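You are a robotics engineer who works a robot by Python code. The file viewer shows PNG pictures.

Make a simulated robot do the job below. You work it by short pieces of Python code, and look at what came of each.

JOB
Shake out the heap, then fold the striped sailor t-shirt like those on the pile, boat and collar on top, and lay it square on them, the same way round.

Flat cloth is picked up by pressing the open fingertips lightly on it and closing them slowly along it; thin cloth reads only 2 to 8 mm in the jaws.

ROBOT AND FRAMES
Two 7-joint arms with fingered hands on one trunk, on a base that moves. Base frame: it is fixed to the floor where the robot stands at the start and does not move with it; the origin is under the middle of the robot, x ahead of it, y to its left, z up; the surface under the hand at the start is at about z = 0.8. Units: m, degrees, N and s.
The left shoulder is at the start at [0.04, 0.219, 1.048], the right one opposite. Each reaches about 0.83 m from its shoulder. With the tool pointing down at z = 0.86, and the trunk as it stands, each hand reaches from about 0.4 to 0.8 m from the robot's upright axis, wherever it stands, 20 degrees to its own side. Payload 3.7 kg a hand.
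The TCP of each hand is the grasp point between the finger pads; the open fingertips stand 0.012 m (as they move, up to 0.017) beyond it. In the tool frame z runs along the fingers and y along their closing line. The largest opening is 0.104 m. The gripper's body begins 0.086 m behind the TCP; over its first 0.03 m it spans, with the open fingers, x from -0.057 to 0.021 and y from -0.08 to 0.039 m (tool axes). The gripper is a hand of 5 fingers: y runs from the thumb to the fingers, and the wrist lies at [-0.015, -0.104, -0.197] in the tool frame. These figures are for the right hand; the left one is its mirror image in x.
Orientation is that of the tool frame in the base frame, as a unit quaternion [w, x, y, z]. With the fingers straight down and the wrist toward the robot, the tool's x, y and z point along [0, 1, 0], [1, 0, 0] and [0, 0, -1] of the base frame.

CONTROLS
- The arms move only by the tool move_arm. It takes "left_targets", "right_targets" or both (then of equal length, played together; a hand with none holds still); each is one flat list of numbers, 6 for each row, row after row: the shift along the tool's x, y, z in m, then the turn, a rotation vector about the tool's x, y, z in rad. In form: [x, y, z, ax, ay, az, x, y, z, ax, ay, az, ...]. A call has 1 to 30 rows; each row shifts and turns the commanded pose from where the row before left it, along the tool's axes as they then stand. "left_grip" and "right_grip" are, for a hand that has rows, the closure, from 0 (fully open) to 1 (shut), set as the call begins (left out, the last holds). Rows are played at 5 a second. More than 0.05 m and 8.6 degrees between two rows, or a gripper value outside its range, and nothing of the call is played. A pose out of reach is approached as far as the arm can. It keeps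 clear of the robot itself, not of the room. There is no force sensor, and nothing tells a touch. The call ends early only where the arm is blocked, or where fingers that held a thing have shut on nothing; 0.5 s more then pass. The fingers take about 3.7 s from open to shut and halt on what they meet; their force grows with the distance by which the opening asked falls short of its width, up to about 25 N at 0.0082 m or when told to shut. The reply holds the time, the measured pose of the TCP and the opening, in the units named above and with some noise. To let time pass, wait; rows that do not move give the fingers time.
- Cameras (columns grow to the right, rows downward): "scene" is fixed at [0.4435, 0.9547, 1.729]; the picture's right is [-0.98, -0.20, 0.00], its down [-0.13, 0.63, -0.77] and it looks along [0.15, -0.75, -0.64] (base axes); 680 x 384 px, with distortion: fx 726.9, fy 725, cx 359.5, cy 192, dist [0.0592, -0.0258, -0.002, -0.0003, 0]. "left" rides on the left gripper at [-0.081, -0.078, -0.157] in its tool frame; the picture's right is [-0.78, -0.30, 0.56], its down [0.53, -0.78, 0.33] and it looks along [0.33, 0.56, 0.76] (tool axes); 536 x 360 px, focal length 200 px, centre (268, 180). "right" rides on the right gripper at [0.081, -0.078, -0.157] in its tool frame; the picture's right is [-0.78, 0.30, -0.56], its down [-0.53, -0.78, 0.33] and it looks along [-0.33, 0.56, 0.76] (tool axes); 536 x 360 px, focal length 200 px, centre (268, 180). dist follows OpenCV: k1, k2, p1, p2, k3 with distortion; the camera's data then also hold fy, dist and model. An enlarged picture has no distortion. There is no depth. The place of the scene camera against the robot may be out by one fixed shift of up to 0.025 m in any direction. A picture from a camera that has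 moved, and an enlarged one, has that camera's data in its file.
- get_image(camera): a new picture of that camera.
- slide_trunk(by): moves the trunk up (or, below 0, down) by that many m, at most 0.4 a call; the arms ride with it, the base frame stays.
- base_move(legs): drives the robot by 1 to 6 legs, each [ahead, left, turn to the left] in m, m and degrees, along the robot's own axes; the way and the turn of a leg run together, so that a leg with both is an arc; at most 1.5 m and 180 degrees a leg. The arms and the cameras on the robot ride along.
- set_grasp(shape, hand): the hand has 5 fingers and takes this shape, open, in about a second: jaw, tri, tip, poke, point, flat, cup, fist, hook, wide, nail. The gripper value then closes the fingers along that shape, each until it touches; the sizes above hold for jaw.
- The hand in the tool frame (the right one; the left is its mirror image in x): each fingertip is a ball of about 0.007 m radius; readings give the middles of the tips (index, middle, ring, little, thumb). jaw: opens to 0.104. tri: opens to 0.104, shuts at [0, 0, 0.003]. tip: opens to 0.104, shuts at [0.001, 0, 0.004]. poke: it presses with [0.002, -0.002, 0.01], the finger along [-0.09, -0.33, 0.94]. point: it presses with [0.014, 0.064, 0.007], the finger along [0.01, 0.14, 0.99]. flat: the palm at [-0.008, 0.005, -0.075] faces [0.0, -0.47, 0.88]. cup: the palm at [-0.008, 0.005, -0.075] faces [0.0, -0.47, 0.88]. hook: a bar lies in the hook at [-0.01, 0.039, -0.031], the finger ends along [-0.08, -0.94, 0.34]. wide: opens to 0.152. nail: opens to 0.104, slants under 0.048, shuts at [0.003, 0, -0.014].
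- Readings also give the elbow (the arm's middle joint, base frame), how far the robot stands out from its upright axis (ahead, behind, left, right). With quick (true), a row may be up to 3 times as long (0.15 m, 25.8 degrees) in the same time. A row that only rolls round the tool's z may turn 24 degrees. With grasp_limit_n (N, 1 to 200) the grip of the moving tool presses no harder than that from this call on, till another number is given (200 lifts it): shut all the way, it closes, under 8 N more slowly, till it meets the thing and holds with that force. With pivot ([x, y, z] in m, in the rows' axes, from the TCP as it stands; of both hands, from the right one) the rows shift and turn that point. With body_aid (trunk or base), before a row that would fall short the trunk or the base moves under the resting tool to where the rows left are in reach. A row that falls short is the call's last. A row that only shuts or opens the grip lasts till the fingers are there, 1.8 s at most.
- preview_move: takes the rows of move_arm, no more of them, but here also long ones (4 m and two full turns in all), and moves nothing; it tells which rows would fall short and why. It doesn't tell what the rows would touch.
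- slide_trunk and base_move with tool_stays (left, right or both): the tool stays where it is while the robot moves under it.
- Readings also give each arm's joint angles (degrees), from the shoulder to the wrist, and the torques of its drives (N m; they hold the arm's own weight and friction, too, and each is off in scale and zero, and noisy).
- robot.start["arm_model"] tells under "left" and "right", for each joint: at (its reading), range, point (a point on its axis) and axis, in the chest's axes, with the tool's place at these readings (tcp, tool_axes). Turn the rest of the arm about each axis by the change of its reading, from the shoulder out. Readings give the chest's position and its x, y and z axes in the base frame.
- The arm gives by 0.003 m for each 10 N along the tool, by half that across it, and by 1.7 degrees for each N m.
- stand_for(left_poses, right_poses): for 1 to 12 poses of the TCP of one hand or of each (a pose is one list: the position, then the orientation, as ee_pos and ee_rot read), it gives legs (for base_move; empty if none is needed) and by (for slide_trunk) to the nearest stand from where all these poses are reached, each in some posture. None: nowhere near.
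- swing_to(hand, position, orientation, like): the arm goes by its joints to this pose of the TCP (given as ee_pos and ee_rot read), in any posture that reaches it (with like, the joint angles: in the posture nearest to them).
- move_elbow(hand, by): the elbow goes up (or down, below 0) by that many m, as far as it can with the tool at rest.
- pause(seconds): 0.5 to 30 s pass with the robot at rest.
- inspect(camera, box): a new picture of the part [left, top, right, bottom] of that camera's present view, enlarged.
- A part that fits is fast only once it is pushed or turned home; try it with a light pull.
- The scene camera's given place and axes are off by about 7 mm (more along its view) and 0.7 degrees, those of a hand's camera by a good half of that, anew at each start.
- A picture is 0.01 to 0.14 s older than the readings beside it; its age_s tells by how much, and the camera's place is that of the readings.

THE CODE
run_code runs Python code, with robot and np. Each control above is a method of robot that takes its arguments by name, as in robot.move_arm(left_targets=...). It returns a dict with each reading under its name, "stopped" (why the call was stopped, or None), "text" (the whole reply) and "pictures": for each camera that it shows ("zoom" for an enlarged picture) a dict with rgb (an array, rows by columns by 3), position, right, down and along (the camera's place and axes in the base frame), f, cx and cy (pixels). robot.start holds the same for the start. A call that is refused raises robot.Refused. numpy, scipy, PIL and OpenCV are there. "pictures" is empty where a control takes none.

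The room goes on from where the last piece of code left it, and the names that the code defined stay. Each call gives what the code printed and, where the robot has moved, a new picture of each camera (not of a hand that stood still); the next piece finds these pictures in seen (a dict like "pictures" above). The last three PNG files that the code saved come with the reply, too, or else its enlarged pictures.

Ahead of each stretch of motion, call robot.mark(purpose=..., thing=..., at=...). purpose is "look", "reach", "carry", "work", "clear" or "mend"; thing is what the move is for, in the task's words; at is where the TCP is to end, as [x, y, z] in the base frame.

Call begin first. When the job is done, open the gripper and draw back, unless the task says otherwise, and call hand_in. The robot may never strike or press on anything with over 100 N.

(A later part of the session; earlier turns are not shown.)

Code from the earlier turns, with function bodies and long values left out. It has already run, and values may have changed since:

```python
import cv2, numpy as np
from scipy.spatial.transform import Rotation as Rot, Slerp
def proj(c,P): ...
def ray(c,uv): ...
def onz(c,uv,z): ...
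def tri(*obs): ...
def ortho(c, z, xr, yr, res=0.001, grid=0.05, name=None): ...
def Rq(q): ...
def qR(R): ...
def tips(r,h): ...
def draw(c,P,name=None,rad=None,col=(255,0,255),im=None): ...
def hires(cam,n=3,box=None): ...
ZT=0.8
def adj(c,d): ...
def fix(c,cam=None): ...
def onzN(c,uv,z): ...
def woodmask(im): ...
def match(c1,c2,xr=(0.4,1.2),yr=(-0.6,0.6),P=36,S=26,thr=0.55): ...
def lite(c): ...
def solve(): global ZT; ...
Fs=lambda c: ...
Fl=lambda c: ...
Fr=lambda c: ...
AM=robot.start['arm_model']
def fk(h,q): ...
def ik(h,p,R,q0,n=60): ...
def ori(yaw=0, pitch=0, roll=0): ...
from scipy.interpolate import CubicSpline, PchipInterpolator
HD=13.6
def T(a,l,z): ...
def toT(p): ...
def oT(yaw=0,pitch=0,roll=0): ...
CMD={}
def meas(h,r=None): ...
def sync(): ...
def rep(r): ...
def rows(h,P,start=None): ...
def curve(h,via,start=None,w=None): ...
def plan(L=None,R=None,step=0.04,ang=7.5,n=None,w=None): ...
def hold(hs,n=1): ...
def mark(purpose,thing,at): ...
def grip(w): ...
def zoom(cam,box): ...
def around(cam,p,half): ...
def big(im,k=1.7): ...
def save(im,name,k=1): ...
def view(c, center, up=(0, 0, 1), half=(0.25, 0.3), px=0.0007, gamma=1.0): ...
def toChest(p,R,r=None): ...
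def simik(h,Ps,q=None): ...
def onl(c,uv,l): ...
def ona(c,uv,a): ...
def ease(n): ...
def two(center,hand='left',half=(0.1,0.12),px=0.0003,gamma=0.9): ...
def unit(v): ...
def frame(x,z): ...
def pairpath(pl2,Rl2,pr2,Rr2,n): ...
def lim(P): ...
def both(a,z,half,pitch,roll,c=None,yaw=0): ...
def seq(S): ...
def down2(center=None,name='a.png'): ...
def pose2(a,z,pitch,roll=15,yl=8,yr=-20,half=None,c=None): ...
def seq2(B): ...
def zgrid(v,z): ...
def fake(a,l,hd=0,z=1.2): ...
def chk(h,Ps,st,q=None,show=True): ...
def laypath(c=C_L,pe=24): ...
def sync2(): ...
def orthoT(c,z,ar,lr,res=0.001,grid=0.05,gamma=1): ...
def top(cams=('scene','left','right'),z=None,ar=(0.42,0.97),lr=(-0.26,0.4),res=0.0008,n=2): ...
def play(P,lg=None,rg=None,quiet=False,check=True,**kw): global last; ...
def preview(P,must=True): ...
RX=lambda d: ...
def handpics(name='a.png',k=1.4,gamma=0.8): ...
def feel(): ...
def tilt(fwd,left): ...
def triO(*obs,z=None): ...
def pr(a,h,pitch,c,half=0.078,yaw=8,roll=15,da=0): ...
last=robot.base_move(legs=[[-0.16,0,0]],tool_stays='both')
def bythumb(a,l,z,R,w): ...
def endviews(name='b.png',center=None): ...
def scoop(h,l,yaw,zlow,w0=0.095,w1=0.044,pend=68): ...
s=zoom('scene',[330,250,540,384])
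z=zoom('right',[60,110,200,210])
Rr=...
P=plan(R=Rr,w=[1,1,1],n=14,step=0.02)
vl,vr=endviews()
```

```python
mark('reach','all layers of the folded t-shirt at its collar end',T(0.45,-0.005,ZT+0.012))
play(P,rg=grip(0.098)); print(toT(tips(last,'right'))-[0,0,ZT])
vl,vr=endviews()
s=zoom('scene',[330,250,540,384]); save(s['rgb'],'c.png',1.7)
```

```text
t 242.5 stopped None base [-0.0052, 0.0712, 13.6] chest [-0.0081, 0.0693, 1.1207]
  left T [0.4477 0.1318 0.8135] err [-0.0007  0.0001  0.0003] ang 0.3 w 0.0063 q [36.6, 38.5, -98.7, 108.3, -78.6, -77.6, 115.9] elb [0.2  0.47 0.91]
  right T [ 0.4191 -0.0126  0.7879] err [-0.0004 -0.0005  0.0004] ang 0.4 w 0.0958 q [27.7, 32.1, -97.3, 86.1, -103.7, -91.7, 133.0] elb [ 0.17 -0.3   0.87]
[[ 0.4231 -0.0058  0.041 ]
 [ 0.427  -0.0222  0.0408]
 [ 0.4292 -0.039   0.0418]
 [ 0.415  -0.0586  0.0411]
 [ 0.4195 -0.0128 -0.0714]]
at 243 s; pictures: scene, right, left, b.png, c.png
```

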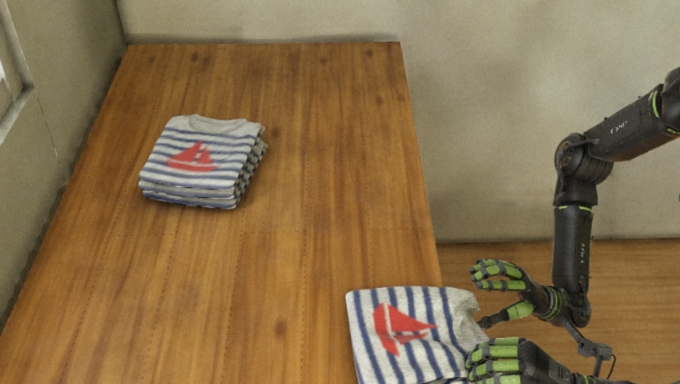

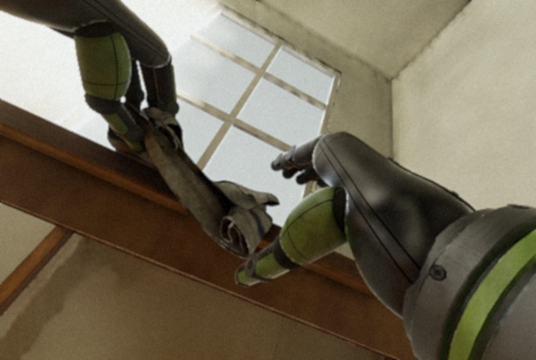

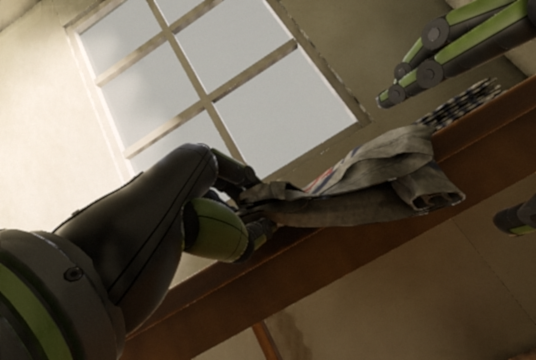

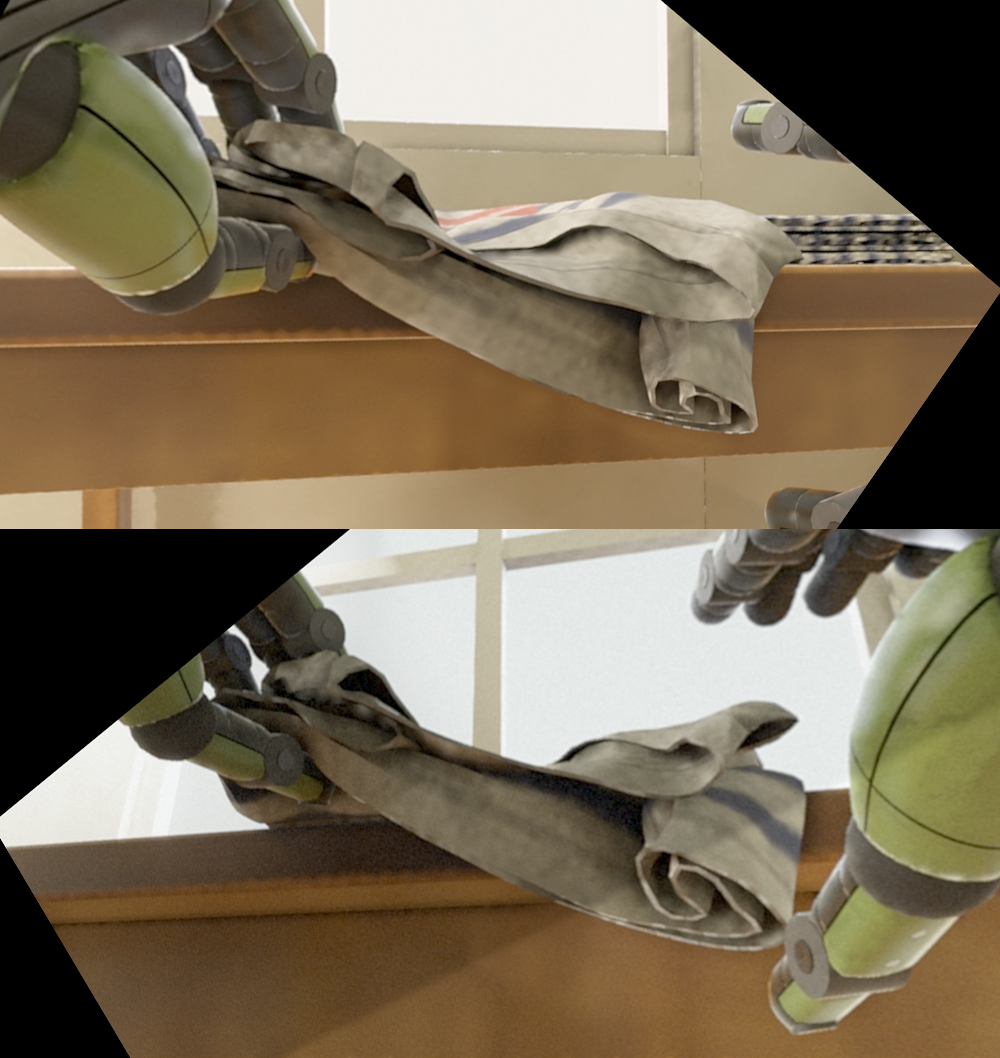

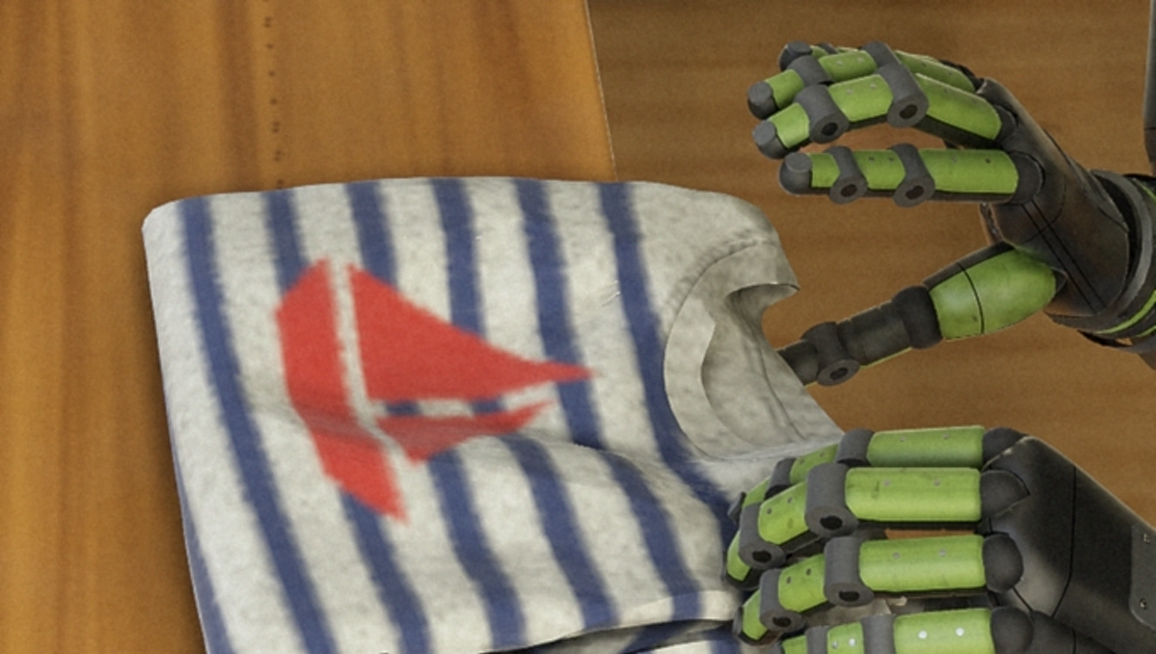

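```python
for nm,a,b in [('sh corner',(802,256),(797,190)),('collar tip',(752,314),(722,232)),('R corner',(755,428),(788,405)),('R inner',(652,395),(640,330))]:
    p,e=tri((vl,a),(vr,b)); print(nm,(toT(p)-[0,0,ZT]).round(4),e)
scoop('right',-0.002,15,-0.071,w0=0.097,pend=66)
vl,vr=endviews()
s=zoom('scene',[330,250,540,384]); save(s['rgb'],'c.png',1.7)
```

```text
sh corner [ 0.4289 -0.0251  0.0022] [0.0001, 0.0001]
collar tip [ 0.4172 -0.0017 -0.0144] [0.0006, 0.0006]
R corner [ 0.4419 -0.0166 -0.054 ] [0.0004, 0.0004]
R inner [ 0.4274  0.0224 -0.0375] [0.0026, 0.0026]
5 rows; every row is in reach
11 rows; every row is in reach
t 246.6 stopped None base [-0.0052, 0.0712, 13.6] chest [-0.008, 0.0692, 1.1214]
  left T [0.4477 0.1318 0.8134] err [-0.0008  0.0001  0.0002] ang 0.3 w 0.0063 q [36.5, 38.5, -98.8, 108.2, -78.6, -77.6, 116.0] elb [0.2  0.47 0.91]
  right T [ 0.4493 -0.      0.813 ] err [-0.0001 -0.0006  0.0001] ang 0.2 w 0.0211 q [32.7, 40.0, -92.8, 109.7, -78.3, -72.1, 114.5] elb [ 0.18 -0.34  0.9 ]
[[ 0.459   0.0086  0.0251]
 [ 0.4634 -0.0077  0.0252]
 [ 0.4613 -0.024   0.0229]
 [ 0.4554 -0.0429  0.0285]
 [ 0.4452 -0.0016 -0.0065]]
at 247 s; pictures: scene, right, b.png, c.png
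```

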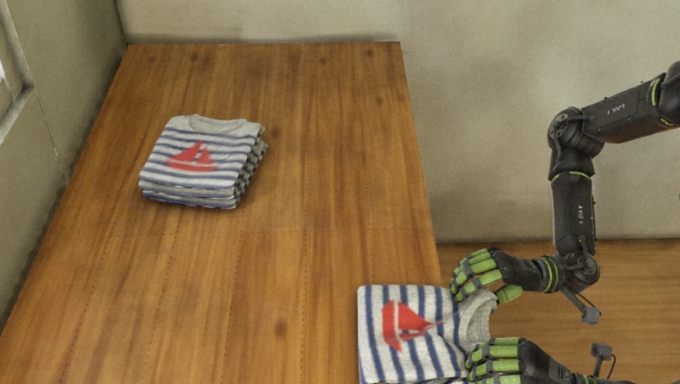

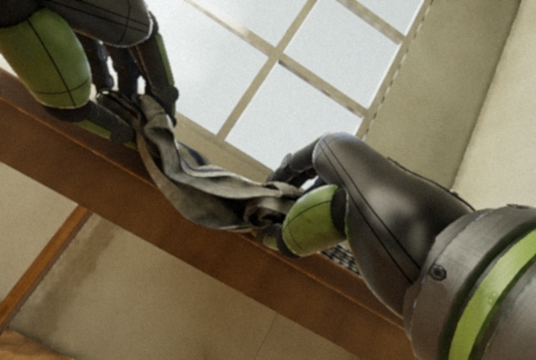

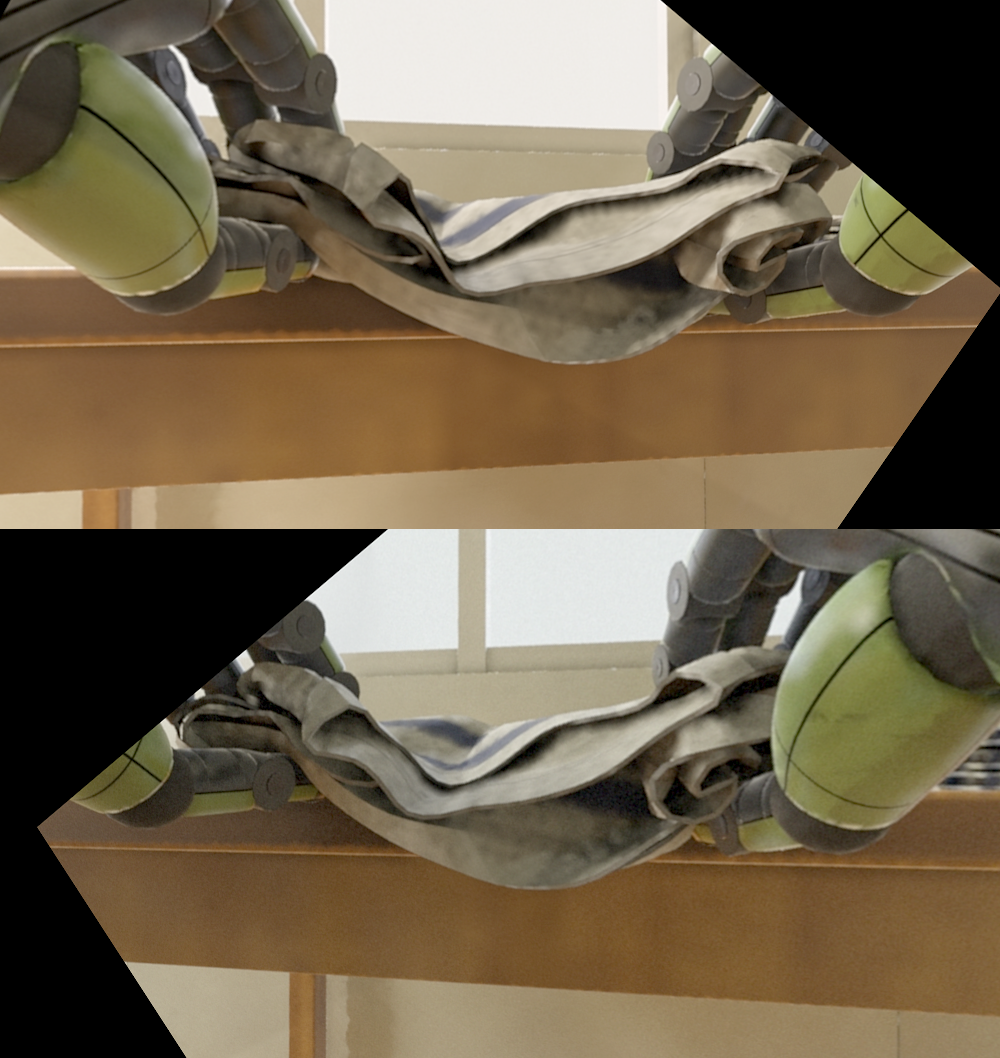

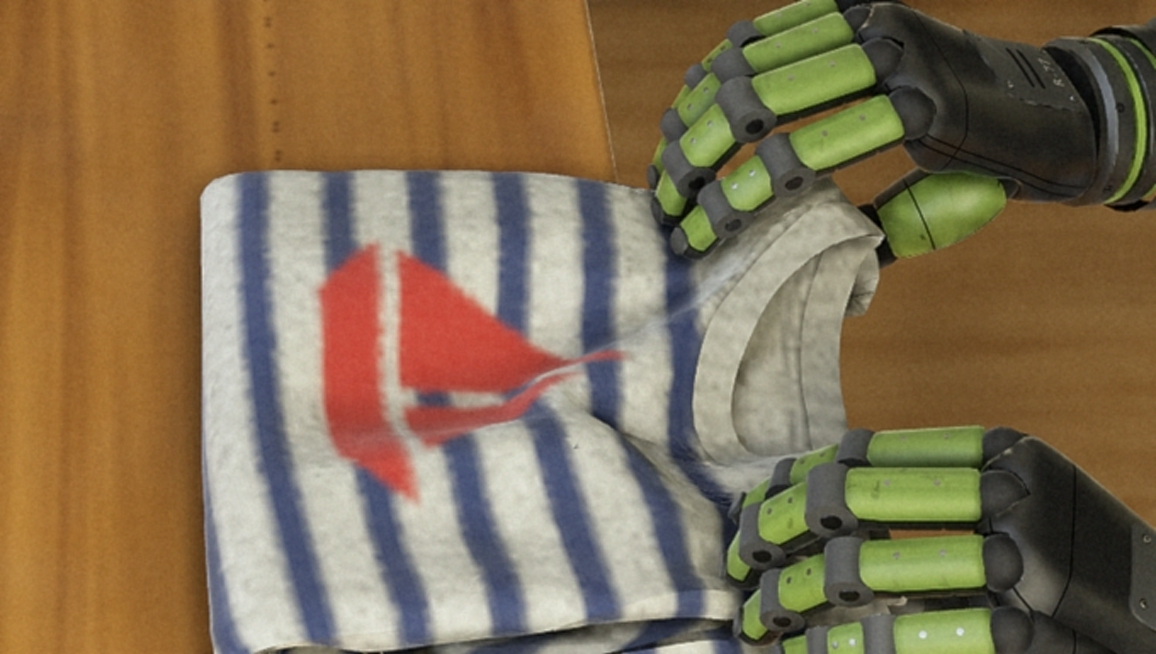

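```python
play(hold(['right'],6),rg=1); print(last['right_fingertips'])
P=plan(L=[(T(0.447,0.136,ZT+0.022),oT(-15,68))],R=[(T(0.447,-0.011,ZT+0.022),oT(15,68))],step=0.006); preview(P)
mark('carry','folded striped sailor t-shirt, to the pile',[0.986,-0.232,0.885])
play(P)
vl,vr=endviews()
V={'scene':fix(hires('scene',2,[320,240,540,384]))}
save(orthoT(V['scene'],ZT+0.025,(0.37,0.68),(-0.1,0.2),0.0004),'a.png')
```

```text
t 249.1 stopped None base [-0.0052, 0.0712, 13.6] chest [-0.0081, 0.0691, 1.1214]
  left T [0.4476 0.1319 0.8134] err [-0.0009  0.0001  0.0002] ang 0.3 w 0.0063 q [36.6, 38.5, -98.8, 108.2, -78.6, -77.6, 116.0] elb [0.2  0.47 0.91]
  right T [0.4483 0.0002 0.8134] err [-0.0011 -0.0003  0.0005] ang 0.3 w 0.0104 q [32.6, 40.0, -92.9, 109.7, -78.6, -72.2, 114.6] elb [ 0.18 -0.34  0.9 ]
[[0.0059, 0.014, 0.0037], [-0.0114, 0.0149, 0.0047], [-0.0282, 0.0085, -0.0003], [-0.0425, 0.0098, -0.0122], [0.0009, -0.0061, 0.0009]]
4 rows; every row is in reach
t 250.5 stopped None base [-0.0051, 0.0713, 13.6] chest [-0.0079, 0.0691, 1.1214]
  left T [0.446  0.1352 0.825 ] err [-0.001  -0.0008  0.0001] ang 0.2 w 0.0052 q [36.9, 40.0, -98.3, 111.0, -78.0, -77.2, 114.5] elb [0.2  0.48 0.91]
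  right T [ 0.4466 -0.0115  0.8247] err [-0.0004 -0.0005 -0.0002] ang 0.3 w 0.0096 q [32.7, 42.3, -92.7, 111.3, -80.6, -72.4, 115.9] elb [ 0.18 -0.35  0.91]
at 251 s; pictures: scene, right, left, b.png, a.png
```

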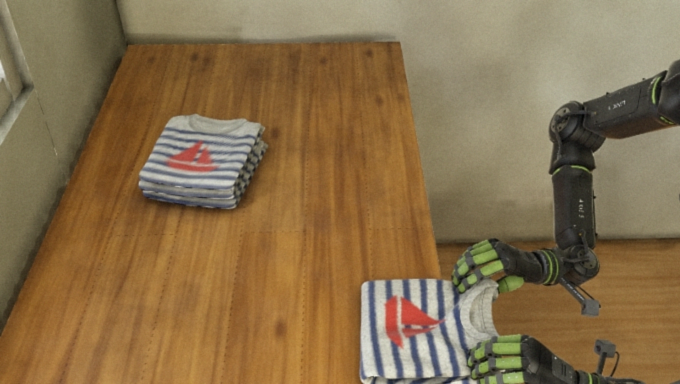

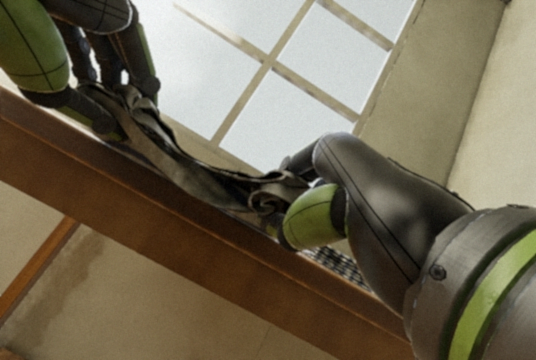

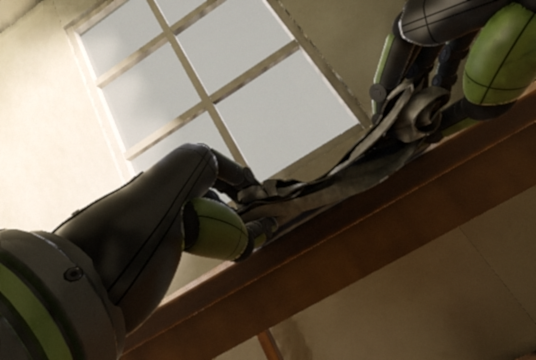

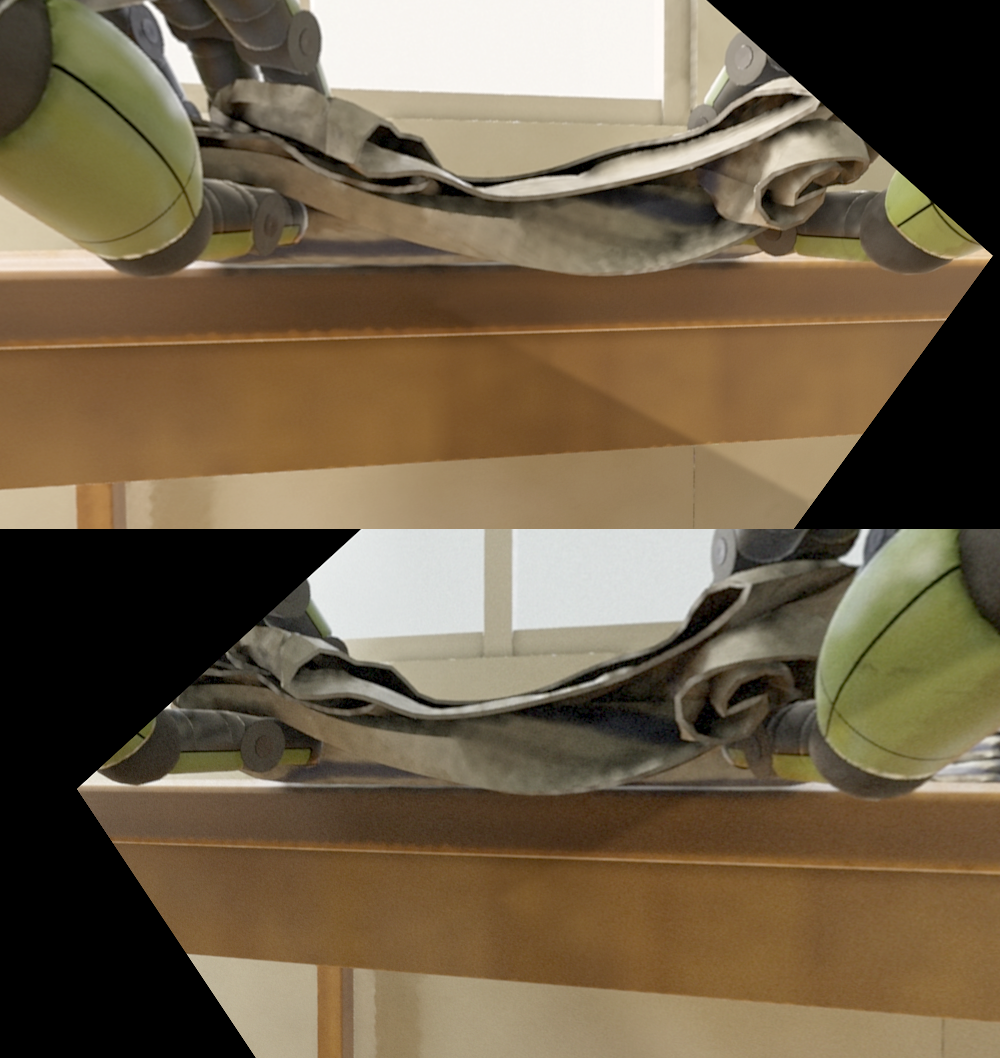

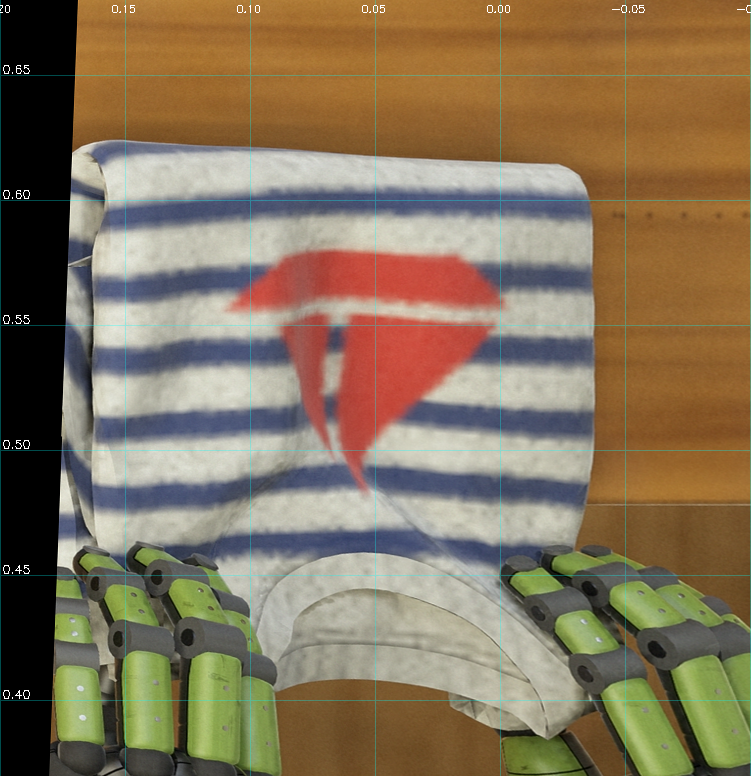

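```python
hs=fix(hires('scene',2)); save(hs['rgb'],'a.png'); print(hs['rgb'].shape)
save(ortho(hs,0.862,(0.8,1.2),(-0.4,0.05),0.0005),'b.png')
handpics('c.png')
```

```text
(757, 1338, 3)
at 255 s; pictures: a.png, b.png, c.png
```

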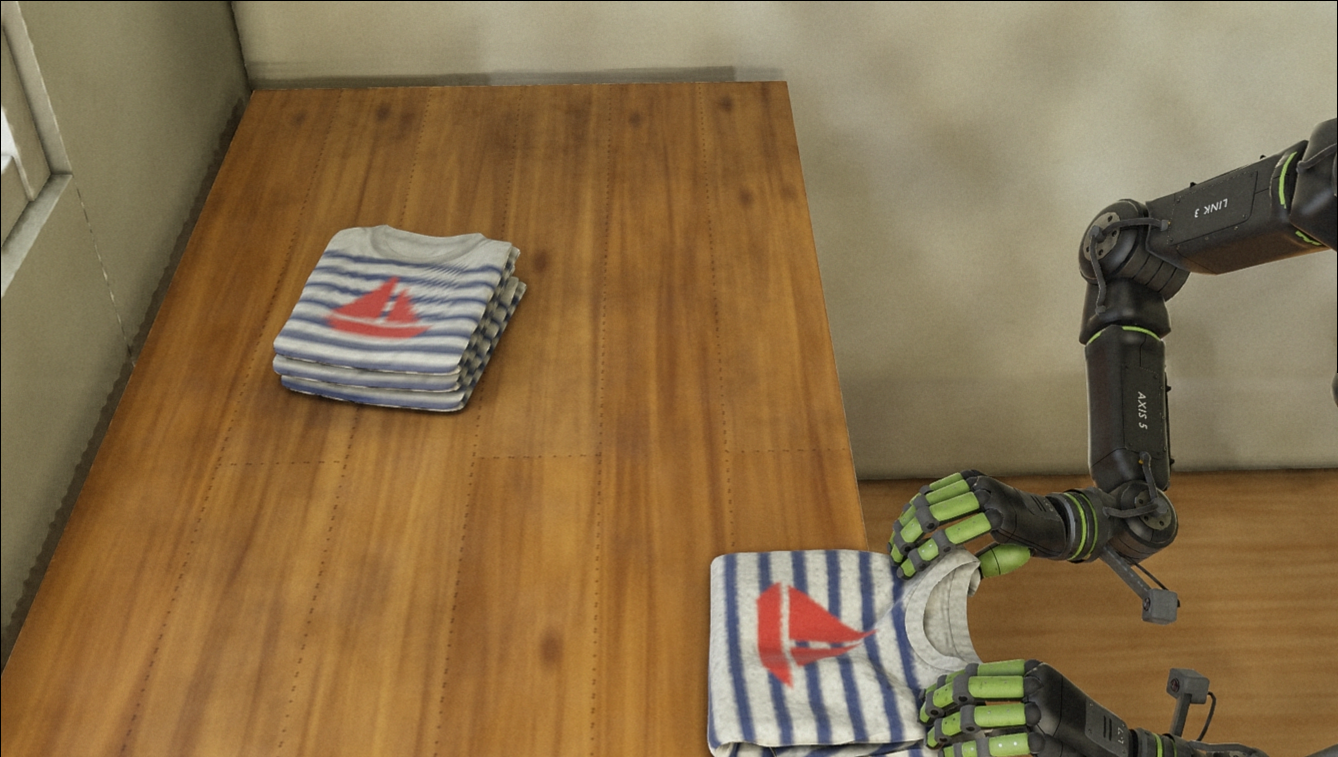

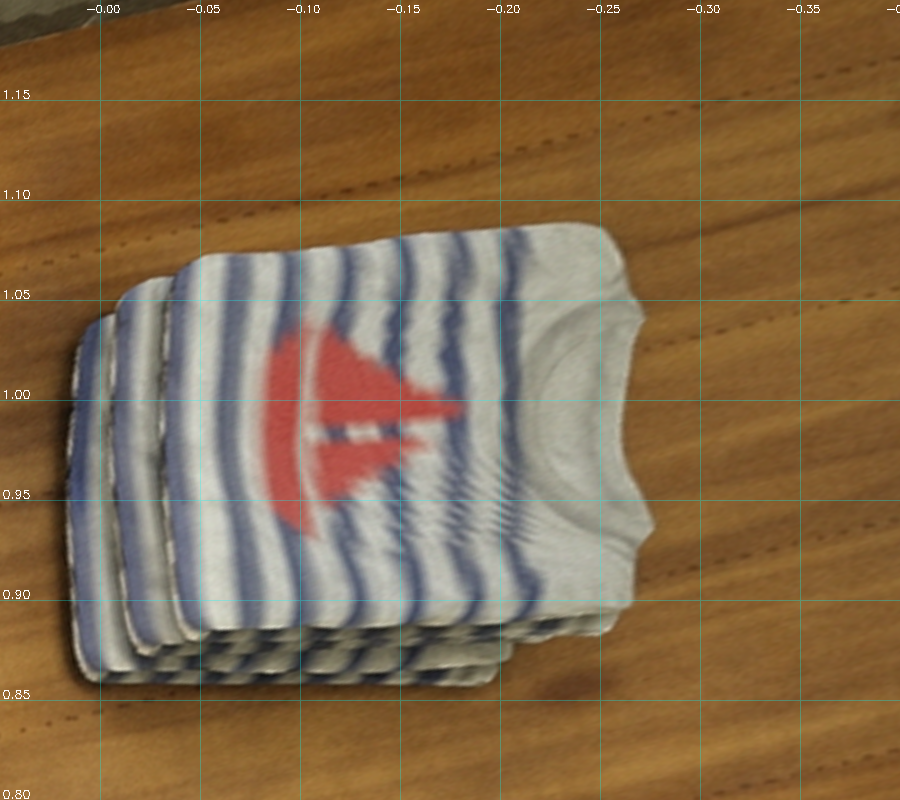

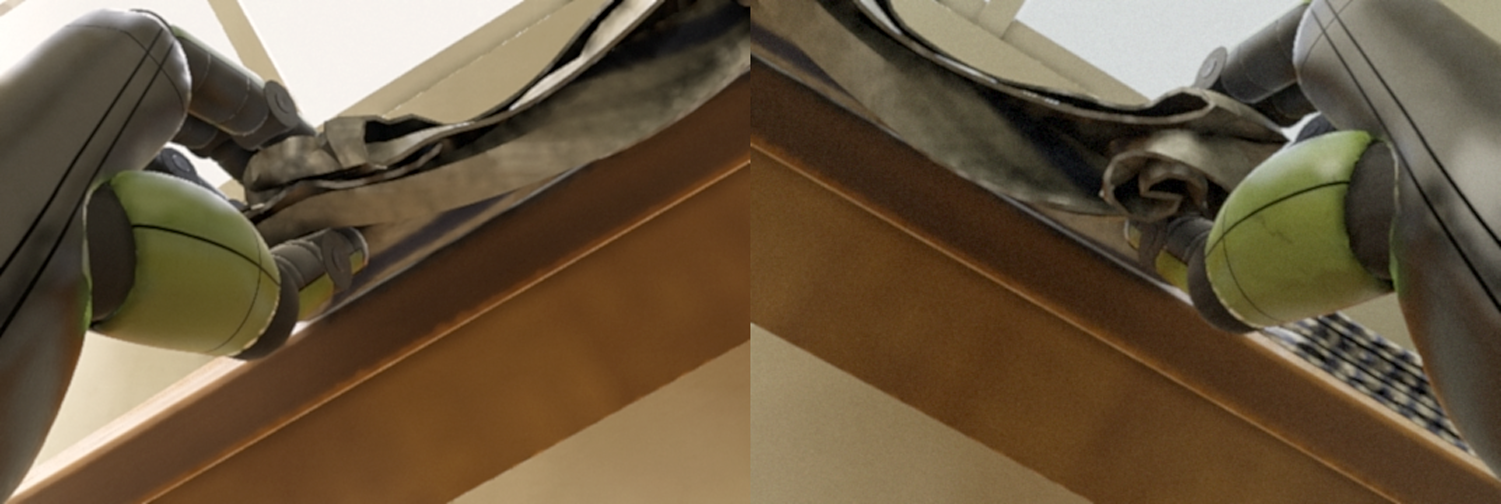

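```python
print(robot.start['text'][-900:])
for h in('left','right'): print(h,[j['range'] for j in robot.start['arm_model'][h]['joints']] if 'joints' in robot.start['arm_model'][h] else robot.start['arm_model'][h])
for uv in [(870,481),(1080,473),(1330,466)]: print(toT(onz(hs,uv,0)))
for uv in [(253,91),(787,82)]: print(toT(onz(hs,uv,ZT)))
```

```text
69, -0.0198], [0.0001, -0.0588, 0.0013]]
left_joint angles: [72.8, 64.7, -30.6, 106.6, 72.5, -102.6, 28.3]
left_joint torques: [10.61, 2.29, 4.81, -0.29, -0.24, 0.74, 0.17]
left_elbow: [0.183, 0.5021, 1.0221]
right_ee_pos: [0.465, -0.0717, 1.1182]
right_ee_rot: [0.001, 0.707, 0.708, 0.003]
right_width: 0.1036
right_shape: jaw
right_fingertips: [[0.0061, 0.058, 0.0031], [-0.011, 0.0583, 0.0045], [-0.0284, 0.0587, -0.0002], [-0.0431, 0.0571, -0.0192], [0.0001, -0.0593, 0.0022]]
right_joint angles: [117.2, 26.9, -73.2, 96.9, -97.6, 102.8, -112.1]
right_joint torques: [12.13, 0.0, 3.06, -3.42, -0.74, -0.31, -0.03]
right_elbow: [0.297, -0.3461, 1.1871]
trunk travel left (down, up): [-0.286, 0.186]
robot x, y, heading: [-0.003, 0.0032, -0.2]
stands out: [0.54, 0.4, 0.58, 0.41]
chest position: [0.0006, 0.0009, 1.0495]
chest axes: [[1.0, 0.0, -0.0007], [0.0, 1.0, -0.0006], [0.0007, 0.0006, 1.0]]
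left {'at': [72.84, 64.73, -30.59, 106.56, 72.5, -102.56, 28.33], 'range': [[-66.0, 170.0], [-23.0, 147.0], [-147.0, 147.0], [2.0, 144.0], [-164.0, 164.0], [-115.0, 115.0], [-172.0, 172.0]], 'point': [[0.0393, 0.15, -0.0009], [0.0393, 0.2185, -0.0009], [0.0781, 0.3045, -0.0128], [0.1826, 0.501, -0.0268], [0.2457, 0.4734, 0.0397], [0.3548, 0.3805, 0.178], [0.3882, 0.3803, 0.1343]], 'axis': [[0.0, -1.0, -0.0006], [0.2943, -0.0006, 0.9557], [-0.408, -0.9044, 0.1251], [0.5942, -0.3671, -0.7157], [-0.5481, 0.4664, -0.6943], [-0.3828, -0.8779, -0.2876], [-0.6067, 0.0041, 0.7949]], 'slides': [False, False, False, False, False, False, False], 'tcp': [0.4604, 0.3648, -0.0186], 'tool_axes': [[0.0064, 1.0, -0.0003], [1.0, -0.0064, 0.0062], [0.0062, -0.0004, -1.0]]}
right {'at': [117.25, 26.91, -73.24, 96.91, -97.58, 102.8, -112.12], 'range': [[-66.0, 170.0], [-23.0, 147.0], [-147.0, 147.0], [2.0, 144.0], [-164.0, 164.0], [-115.0, 115.0], [-172.0, 172.0]], 'point': [[0.0393, -0.1513, -0.0011], [0.0393, -0.2198, -0.0012], [0.1147, -0.2629, 0.0377], [0.2957, -0.3464, 0.1375], [0.3266, -0.2688, 0.1845], [0.3576, -0.0892, 0.2647], [0.391, -0.089, 0.221]], 'axis': [[0.0, -1.0, -0.0006], [0.4584, 0.0006, -0.8887], [0.7925, -0.4528, 0.4085], [-0.555, -0.2577, 0.791], [0.1557, 0.9018, 0.403], [-0.7369, 0.3778, -0.5606], [0.607, 0.0046, -0.7947]], 'slides': [False, False, False, False, False, False, False], 'tcp': [0.4633, -0.0732, 0.0683], 'tool_axes': [[-0.0017, 1.0, 0.0045], [1.0, 0.0017, 0.0065], [0.0065, 0.0045, -1.0]]}
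[ 0.2936 -0.9909  0.    ]
[-0.0772 -0.9973 -0.    ]
[-0.5227 -0.9986  0.    ]
[ 1.1892 -0.9327  0.8029]
[ 0.4732 -0.9321  0.8029]
at 255 s; pictures: none, as the robot has not moved
```

```python
PY=3.5  # pile rotation
UW=np.array([np.cos(np.radians(PY)),np.sin(np.radians(PY)),0]); UF=np.array([-UW[1],UW[0],0])   # width axis, collar->fold axis
def pairAt(m,pitch,yaw=90+PY,s=0.150,yl=-15,yr=15,pl=None):
    f=np.array([np.cos(np.radians(yaw)),np.sin(np.radians(yaw)),0]); lf=np.array([-f[1],f[0],0]); m=np.array(m,float)
    return (m+lf*s/2,ori(yaw+yl,pitch if pl is None else pl)),(m-lf*s/2,ori(yaw+yr,pitch))
def margin(h,q):
    lo,hi=np.array(AM[h]['range']).T; return np.min(np.minimum(q-lo,hi-q))
res=[]
qL0=np.array(last['left_joint angles']); qR0=np.array(last['right_joint angles'])
import time; t0=time.time()
for a in (0.22,0.28):
  for l in (-0.42,-0.52):
    for hd in (10,25,40,55):
      st=fake(a,l,hd,1.2)
      for pit in (20,35,50):
        out=[]
        for i,(h,q0) in enumerate((('left',qL0),('right',qR0))):
            q=q0
            for m,yw in((T(a,l,1.1)+Rot.from_euler('z',HD+hd,degrees=True).apply([0.5,0,0]),HD+hd),((0.975,-0.07,1.05),90+PY),((0.987,-0.217,0.885),90+PY)):
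                p,R=pairAt(m,pit,yw)[i]; q,e,pts=ik(h,*toChest(p,R,st),q,30); out.append(e)
            A=np.array(st['chest axes']).T; el=toT(A@pts[3]+np.array(st['chest position']))
            out+= [margin(h,q),el]
        print(a,l,hd,pit,'L e %.3f %.3f m %.0f'%(out[1],out[2],out[3]),out[4].round(2),' R e %.3f %.3f m %.0f'%(out[6],out[7],out[8]),out[9].round(2))
print(time.time()-t0)
```

```text
0.22 -0.42 10 20 L e 0.000 0.213 m 2 [ 0.51 -0.28  1.1 ]  R e 0.115 0.098 m 20 [ 0.61 -0.62  1.13]
0.22 -0.42 10 35 L e 0.009 0.246 m 2 [ 0.5  -0.28  1.07]  R e 0.131 0.125 m 6 [ 0.6  -0.62  1.11]
0.22 -0.42 10 50 L e 0.065 0.283 m 2 [ 0.48 -0.28  1.03]  R e 0.130 0.141 m 2 [ 0.6  -0.67  1.1 ]
0.22 -0.42 25 20 L e 0.288 0.455 m 2 [ 0.46 -0.21  1.08]  R e 0.080 0.068 m 2 [ 0.65 -0.63  1.11]
0.22 -0.42 25 35 L e 0.290 0.513 m 2 [ 0.44 -0.22  1.05]  R e 0.076 0.084 m 16 [ 0.65 -0.61  1.11]
0.22 -0.42 25 50 L e 0.257 0.498 m 2 [ 0.42 -0.23  1.02]  R e 0.080 0.099 m 2 [ 0.64 -0.66  1.09]
0.22 -0.42 40 20 L e 0.415 0.554 m 2 [ 0.39 -0.17  1.06]  R e 0.035 0.033 m 16 [ 0.7  -0.58  1.13]
0.22 -0.42 40 35 L e 0.417 0.590 m 2 [ 0.36 -0.19  1.01]  R e 0.036 0.048 m 18 [ 0.69 -0.6   1.1 ]
0.22 -0.42 40 50 L e 0.429 0.590 m 2 [ 0.34 -0.21  0.98]  R e 0.040 0.070 m 16 [ 0.68 -0.6   1.08]
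0.22 -0.42 55 20 L e 0.511 0.629 m 2 [ 0.3  -0.16  1.01]  R e 0.001 0.008 m 2 [ 0.72 -0.58  1.11]
0.22 -0.42 55 35 L e 0.532 0.638 m 2 [ 0.26 -0.21  0.96]  R e 0.004 0.038 m 16 [ 0.72 -0.57  1.1 ]
0.22 -0.42 55 50 L e 0.537 0.625 m 2 [ 0.23 -0.25  0.93]  R e 0.012 0.051 m 18 [ 0.7  -0.59  1.07]
0.22 -0.52 10 20 L e 0.000 0.101 m 2 [ 0.51 -0.38  1.1 ]  R e 0.151 0.122 m 16 [ 0.6  -0.66  1.13]
0.22 -0.52 10 35 L e 0.000 0.170 m 2 [ 0.5  -0.38  1.08]  R e 0.157 0.133 m 2 [ 0.61 -0.7   1.14]
0.22 -0.52 10 50 L e 0.000 0.218 m 2 [ 0.49 -0.38  1.05]  R e 0.139 0.139 m 16 [ 0.59 -0.69  1.1 ]
0.22 -0.52 25 20 L e 0.165 0.336 m 2 [ 0.46 -0.31  1.1 ]  R e 0.096 0.066 m 19 [ 0.65 -0.66  1.12]
0.22 -0.52 25 35 L e 0.149 0.381 m 2 [ 0.45 -0.32  1.06]  R e 0.102 0.082 m 10 [ 0.65 -0.67  1.1 ]
0.22 -0.52 25 50 L e 0.176 0.305 m 2 [ 0.43 -0.33  1.03]  R e 0.088 0.088 m 19 [ 0.64 -0.69  1.08]
0.22 -0.52 40 20 L e 0.345 0.397 m 2 [ 0.41 -0.25  1.14]  R e 0.056 0.031 m 16 [ 0.7  -0.63  1.12]
0.22 -0.52 40 35 L e 0.339 0.437 m 2 [ 0.38 -0.28  1.04]  R e 0.050 0.047 m 2 [ 0.69 -0.68  1.09]
0.22 -0.52 40 50 L e 0.302 0.516 m 2 [ 0.36 -0.29  1.  ]  R e 0.053 0.061 m 2 [ 0.68 -0.69  1.08]
0.22 -0.52 55 20 L e 0.469 0.551 m 2 [ 0.31 -0.24  1.04]  R e 0.015 0.000 m 9 [ 0.73 -0.62  1.11]
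0.22 -0.52 55 35 L e 0.460 0.562 m 2 [ 0.29 -0.27  0.99]  R e 0.016 0.020 m 17 [ 0.72 -0.63  1.1 ]
0.22 -0.52 55 50 L e 0.465 0.566 m 2 [ 0.26 -0.31  0.96]  R e 0.019 0.046 m 2 [ 0.71 -0.66  1.06]
0.28 -0.42 10 20 L e 0.002 0.202 m 2 [ 0.57 -0.28  1.09]  R e 0.077 0.059 m 2 [ 0.66 -0.65  1.11]
0.28 -0.42 10 35 L e 0.069 0.191 m 2 [ 0.55 -0.29  1.05]  R e 0.074 0.071 m 11 [ 0.66 -0.63  1.1 ]
0.28 -0.42 10 50 L e 0.000 0.334 m 2 [ 0.54 -0.28  1.03]  R e 0.077 0.090 m 2 [ 0.65 -0.67  1.09]
0.28 -0.42 25 20 L e 0.091 0.340 m 2 [ 0.51 -0.22  1.07]  R e 0.025 0.015 m 2 [ 0.71 -0.63  1.1 ]
0.28 -0.42 25 35 L e 0.123 0.387 m 2 [ 0.49 -0.23  1.03]  R e 0.026 0.029 m 16 [ 0.71 -0.62  1.09]
0.28 -0.42 25 50 L e 0.154 0.392 m 2 [ 0.47 -0.24  1.  ]  R e 0.029 0.051 m 2 [ 0.7  -0.66  1.08]
0.28 -0.42 40 20 L e 0.278 0.457 m 2 [ 0.44 -0.17  1.04]  R e 0.000 0.000 m 36 [ 0.73 -0.67  1.08]
0.28 -0.42 40 35 L e 0.300 0.478 m 2 [ 0.41 -0.2   0.99]  R e 0.000 0.000 m 18 [ 0.73 -0.63  1.07]
0.28 -0.42 40 50 L e 0.316 0.500 m 2 [ 0.38 -0.22  0.96]  R e 0.000 0.021 m 17 [ 0.74 -0.61  1.07]
0.28 -0.42 55 20 L e 0.409 0.531 m 2 [ 0.35 -0.17  1.  ]  R e 0.000 0.031 m 2 [ 0.75 -0.68  1.16]
0.28 -0.42 55 35 L e 0.432 0.542 m 2 [ 0.31 -0.23  0.94]  R e 0.008 0.000 m 15 [ 0.74 -0.66  1.08]
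0.28 -0.42 55 50 L e 0.435 0.528 m 2 [ 0.27 -0.28  0.92]  R e 0.000 0.006 m 2 [ 0.76 -0.6   1.07]
0.28 -0.52 10 20 L e 0.000 0.000 m 7 [ 0.58 -0.35  1.11]  R e 0.102 0.067 m 16 [ 0.66 -0.67  1.12]
0.28 -0.52 10 35 L e 0.057 0.016 m 2 [ 0.54 -0.39  1.04]  R e 0.102 0.077 m 2 [ 0.67 -0.71  1.13]
0.28 -0.52 10 50 L e 0.000 0.116 m 2 [ 0.52 -0.39  1.02]  R e 0.091 0.089 m 16 [ 0.65 -0.69  1.08]
0.28 -0.52 25 20 L e 0.000 0.185 m 2 [ 0.52 -0.31  1.08]  R e 0.053 0.020 m 2 [ 0.71 -0.68  1.1 ]
0.28 -0.52 25 35 L e 0.000 0.240 m 2 [ 0.5  -0.32  1.04]  R e 0.045 0.029 m 16 [ 0.7  -0.67  1.09]
0.28 -0.52 25 50 L e 0.000 0.300 m 2 [ 0.48 -0.33  1.01]  R e 0.047 0.048 m 2 [ 0.7  -0.72  1.08]
0.28 -0.52 40 20 L e 0.163 0.332 m 2 [ 0.45 -0.27  1.06]  R e 0.001 0.000 m 39 [ 0.74 -0.72  1.07]
0.28 -0.52 40 35 L e 0.176 0.363 m 2 [ 0.43 -0.28  1.02]  R e 0.000 0.000 m 26 [ 0.73 -0.7   1.05]
0.28 -0.52 40 50 L e 0.191 0.391 m 2 [ 0.4  -0.3   0.98]  R e 0.000 0.014 m 4 [ 0.74 -0.7   1.07]
0.28 -0.52 55 20 L e 0.333 0.447 m 2 [ 0.37 -0.25  1.03]  R e 0.000 0.000 m 27 [ 0.76 -0.75  1.1 ]
0.28 -0.52 55 35 L e 0.340 0.456 m 2 [ 0.34 -0.29  0.98]  R e 0.000 0.000 m 31 [ 0.74 -0.73  1.05]
0.28 -0.52 55 50 L e 0.346 0.456 m 2 [ 0.31 -0.32  0.95]  R e 0.000 0.000 m 28 [ 0.75 -0.7   1.06]
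1.6861302852630615
at 255 s; pictures: none, as the robot has not moved
```

```python
for h in('left','right'):
    print(h,(oT(0,0).inv()*CMD[h][1]).as_euler('XYZ',degrees=True).round(1))
print((oT(0,0).inv()*oT(0,30)).as_euler('XYZ',degrees=True))
def HO(yaw,pitch,s=0,t=0): # packet yaw (base), hinge, turn about closing line, turn about fingers
    sg=np.sign((ori(0,0).inv()*ori(0,30)).as_rotvec()[0])
    return ori(yaw,0)*Rot.from_euler('XYZ',[sg*pitch,s,t],degrees=True)
from scipy.optimize import least_squares
for h in('left','right'):
    for q4 in (2,15,25,35,45,60):
        q=np.array(last[h+'_joint angles']); q[3]=q4; t,Rt,pts,axs=fk(h,q); print(h,q4,np.linalg.norm(pts[5]-pts[1]).round(3),end='; ')
    print(); print('wrist in tool',Rt.T@(pts[5]-t), 'shoulder',pts[1])
```

```text
left [-67.3 -13.9   5.7]
right [-67.3  13.9  -5.7]
[-30.  -0.   0.]
left 2 0.611; left 15 0.61; left 25 0.604; left 35 0.594; left 45 0.579; left 60 0.548; 
wrist in tool [ 0.015  -0.1045 -0.1973] shoulder [ 0.0393  0.2185 -0.0009]
right 2 0.611; right 15 0.61; right 25 0.604; right 35 0.594; right 45 0.579; right 60 0.548; 
wrist in tool [-0.015  -0.1044 -0.1972] shoulder [ 0.0392 -0.2198 -0.0011]
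at 255 s; pictures: none, as the robot has not moved
```

```python
S0={'left':(-13.9,5.7),'right':(13.9,-5.7)}; WR={'left':np.array([0.015,-0.1045,-0.1973]),'right':np.array([-0.015,-0.1044,-0.1972])}; SH={'left':np.array([0.0393,0.2185,0]),'right':np.array([0.0393,-0.2198,0])}
def tcp(h,m,s=0.15): return np.array(m)+(-1 if h=='left' else 1)*UW*s/2
def dist(h,m,pit,ds,dt,st):
    R=HO(90+PY,pit,S0[h][0]+ds,S0[h][1]+dt); w=tcp(h,m)+R.apply(WR[h]); A=np.array(st['chest axes']).T
    return np.linalg.norm(w-(A@SH[h]+np.array(st['chest position'])))
M0=(0.977,-0.075,1.03); M1=(0.987,-0.217,0.885)
from scipy.optimize import minimize
for a in(0.22,0.26,0.30):
  for lmin in(-0.52,-0.58):
    for DS,DT in((0,0),(-10,0),(-10,20),(-10,-20),(-15,20)):
        def f(x):
            st=fake(a,x[0],x[1],x[2])
            d=[dist('left',M1,x[3],DS,DT,st),dist('right',M1,x[4],DS,DT,st),dist('left',M0,x[5],DS,DT,st),dist('right',M0,x[6],DS,DT,st)]
            return np.array(d)
        r=minimize(lambda x:np.log(np.sum(np.exp(300*f(x*sc))))/300,np.array([-0.5,25,1.1,30,30,40,40])/(sc:=np.array([1,100,1,100,100,100,100])),bounds=[(lmin,-0.3),(0,0.7),(1.05,1.22),(.25,.6),(.25,.6),(.1,.6),(.1,.6)])
        print(a,lmin,DS,DT,(r.x*sc).round(2),f(r.x*sc).round(3))
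```

```text
0.22 -0.52 0 0 [-0.52 37.22  1.05 25.   30.   40.03 58.59] [0.67  0.64  0.653 0.669]
0.22 -0.52 -10 0 [-0.52 36.63  1.05 25.   30.   40.02 59.82] [0.638 0.607 0.619 0.637]
0.22 -0.52 -10 20 [-0.52 36.37  1.05 25.   30.   40.03 59.55] [0.604 0.572 0.587 0.603]
0.22 -0.52 -10 -20 [-0.52 36.79  1.05 25.   30.   40.03 60.  ] [0.672 0.642 0.654 0.671]
0.22 -0.52 -15 20 [-0.52 35.87  1.05 25.   30.   40.03 59.5 ] [0.59  0.557 0.572 0.589]
0.22 -0.58 0 0 [-0.58 43.28  1.05 25.   30.   56.23 58.78] [0.664 0.628 0.658 0.664]
0.22 -0.58 -10 0 [-0.58 42.73  1.05 25.   30.   54.06 60.  ] [0.632 0.595 0.626 0.632]
0.22 -0.58 -10 20 [-0.57 41.76  1.05 25.   30.   55.71 59.72] [0.6   0.562 0.594 0.6  ]
0.22 -0.58 -10 -20 [-0.58 42.9   1.05 25.   30.   55.56 60.  ] [0.666 0.63  0.659 0.666]
0.22 -0.58 -15 20 [-0.57 40.99  1.05 25.   30.   53.56 59.66] [0.586 0.547 0.58  0.586]
0.26 -0.52 0 0 [-0.52 36.78  1.05 25.   30.   40.03 58.56] [0.632 0.601 0.613 0.631]
0.26 -0.52 -10 0 [-0.52 36.18  1.05 25.   30.   40.01 59.78] [0.6   0.569 0.579 0.599]
0.26 -0.52 -10 20 [-0.52 36.    1.05 25.   30.   40.03 59.52] [0.566 0.533 0.547 0.565]
0.26 -0.52 -10 -20 [-0.52 36.34  1.05 25.   30.   40.02 60.  ] [0.634 0.603 0.614 0.633]
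0.26 -0.52 -15 20 [-0.52 35.52  1.05 25.   30.   40.01 59.46] [0.552 0.518 0.531 0.551]
0.26 -0.58 0 0 [-0.58 43.27  1.05 25.   30.   56.06 58.74] [0.626 0.588 0.618 0.626]
0.26 -0.58 -10 0 [-0.58 42.74  1.05 25.   30.   53.91 59.97] [0.594 0.556 0.586 0.594]
0.26 -0.58 -10 20 [-0.58 42.24  1.05 25.   30.   55.68 59.71] [0.562 0.521 0.555 0.561]
0.26 -0.58 -10 -20 [-0.58 42.87  1.05 25.   30.   55.41 60.  ] [0.628 0.591 0.619 0.627]
0.26 -0.58 -15 20 [-0.58 41.48  1.05 25.   30.   53.52 59.64] [0.548 0.507 0.541 0.548]
0.3 -0.52 0 0 [-0.52 36.27  1.05 25.   30.   40.01 58.53] [0.595 0.563 0.573 0.594]
0.3 -0.52 -10 0 [-0.52 35.67  1.05 25.   30.   40.01 59.75] [0.563 0.53  0.539 0.562]
0.3 -0.52 -10 20 [-0.52 35.57  1.05 25.   30.   40.01 59.49] [0.529 0.494 0.507 0.528]
0.3 -0.52 -10 -20 [-0.52 35.82  1.05 25.   30.   40.   60.  ] [0.597 0.565 0.574 0.596]
0.3 -0.52 -15 20 [-0.52 35.11  1.05 25.   30.   40.   59.43] [0.515 0.479 0.491 0.514]
0.3 -0.58 0 0 [-0.58 43.24  1.05 25.   30.   55.91 58.71] [0.588 0.549 0.579 0.588]
0.3 -0.58 -10 0 [-0.58 42.73  1.05 25.   30.   53.76 59.94] [0.557 0.516 0.546 0.556]
0.3 -0.58 -10 20 [-0.58 42.48  1.05 25.   30.   55.56 59.68] [0.524 0.481 0.516 0.523]
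0.3 -0.58 -10 -20 [-0.58 42.84  1.05 25.   30.   55.25 60.  ] [0.59  0.552 0.58  0.589]
0.3 -0.58 -15 20 [-0.58 42.06  1.05 25.   30.   53.5  59.62] [0.511 0.466 0.503 0.51 ]
at 255 s; pictures: none, as the robot has not moved
```

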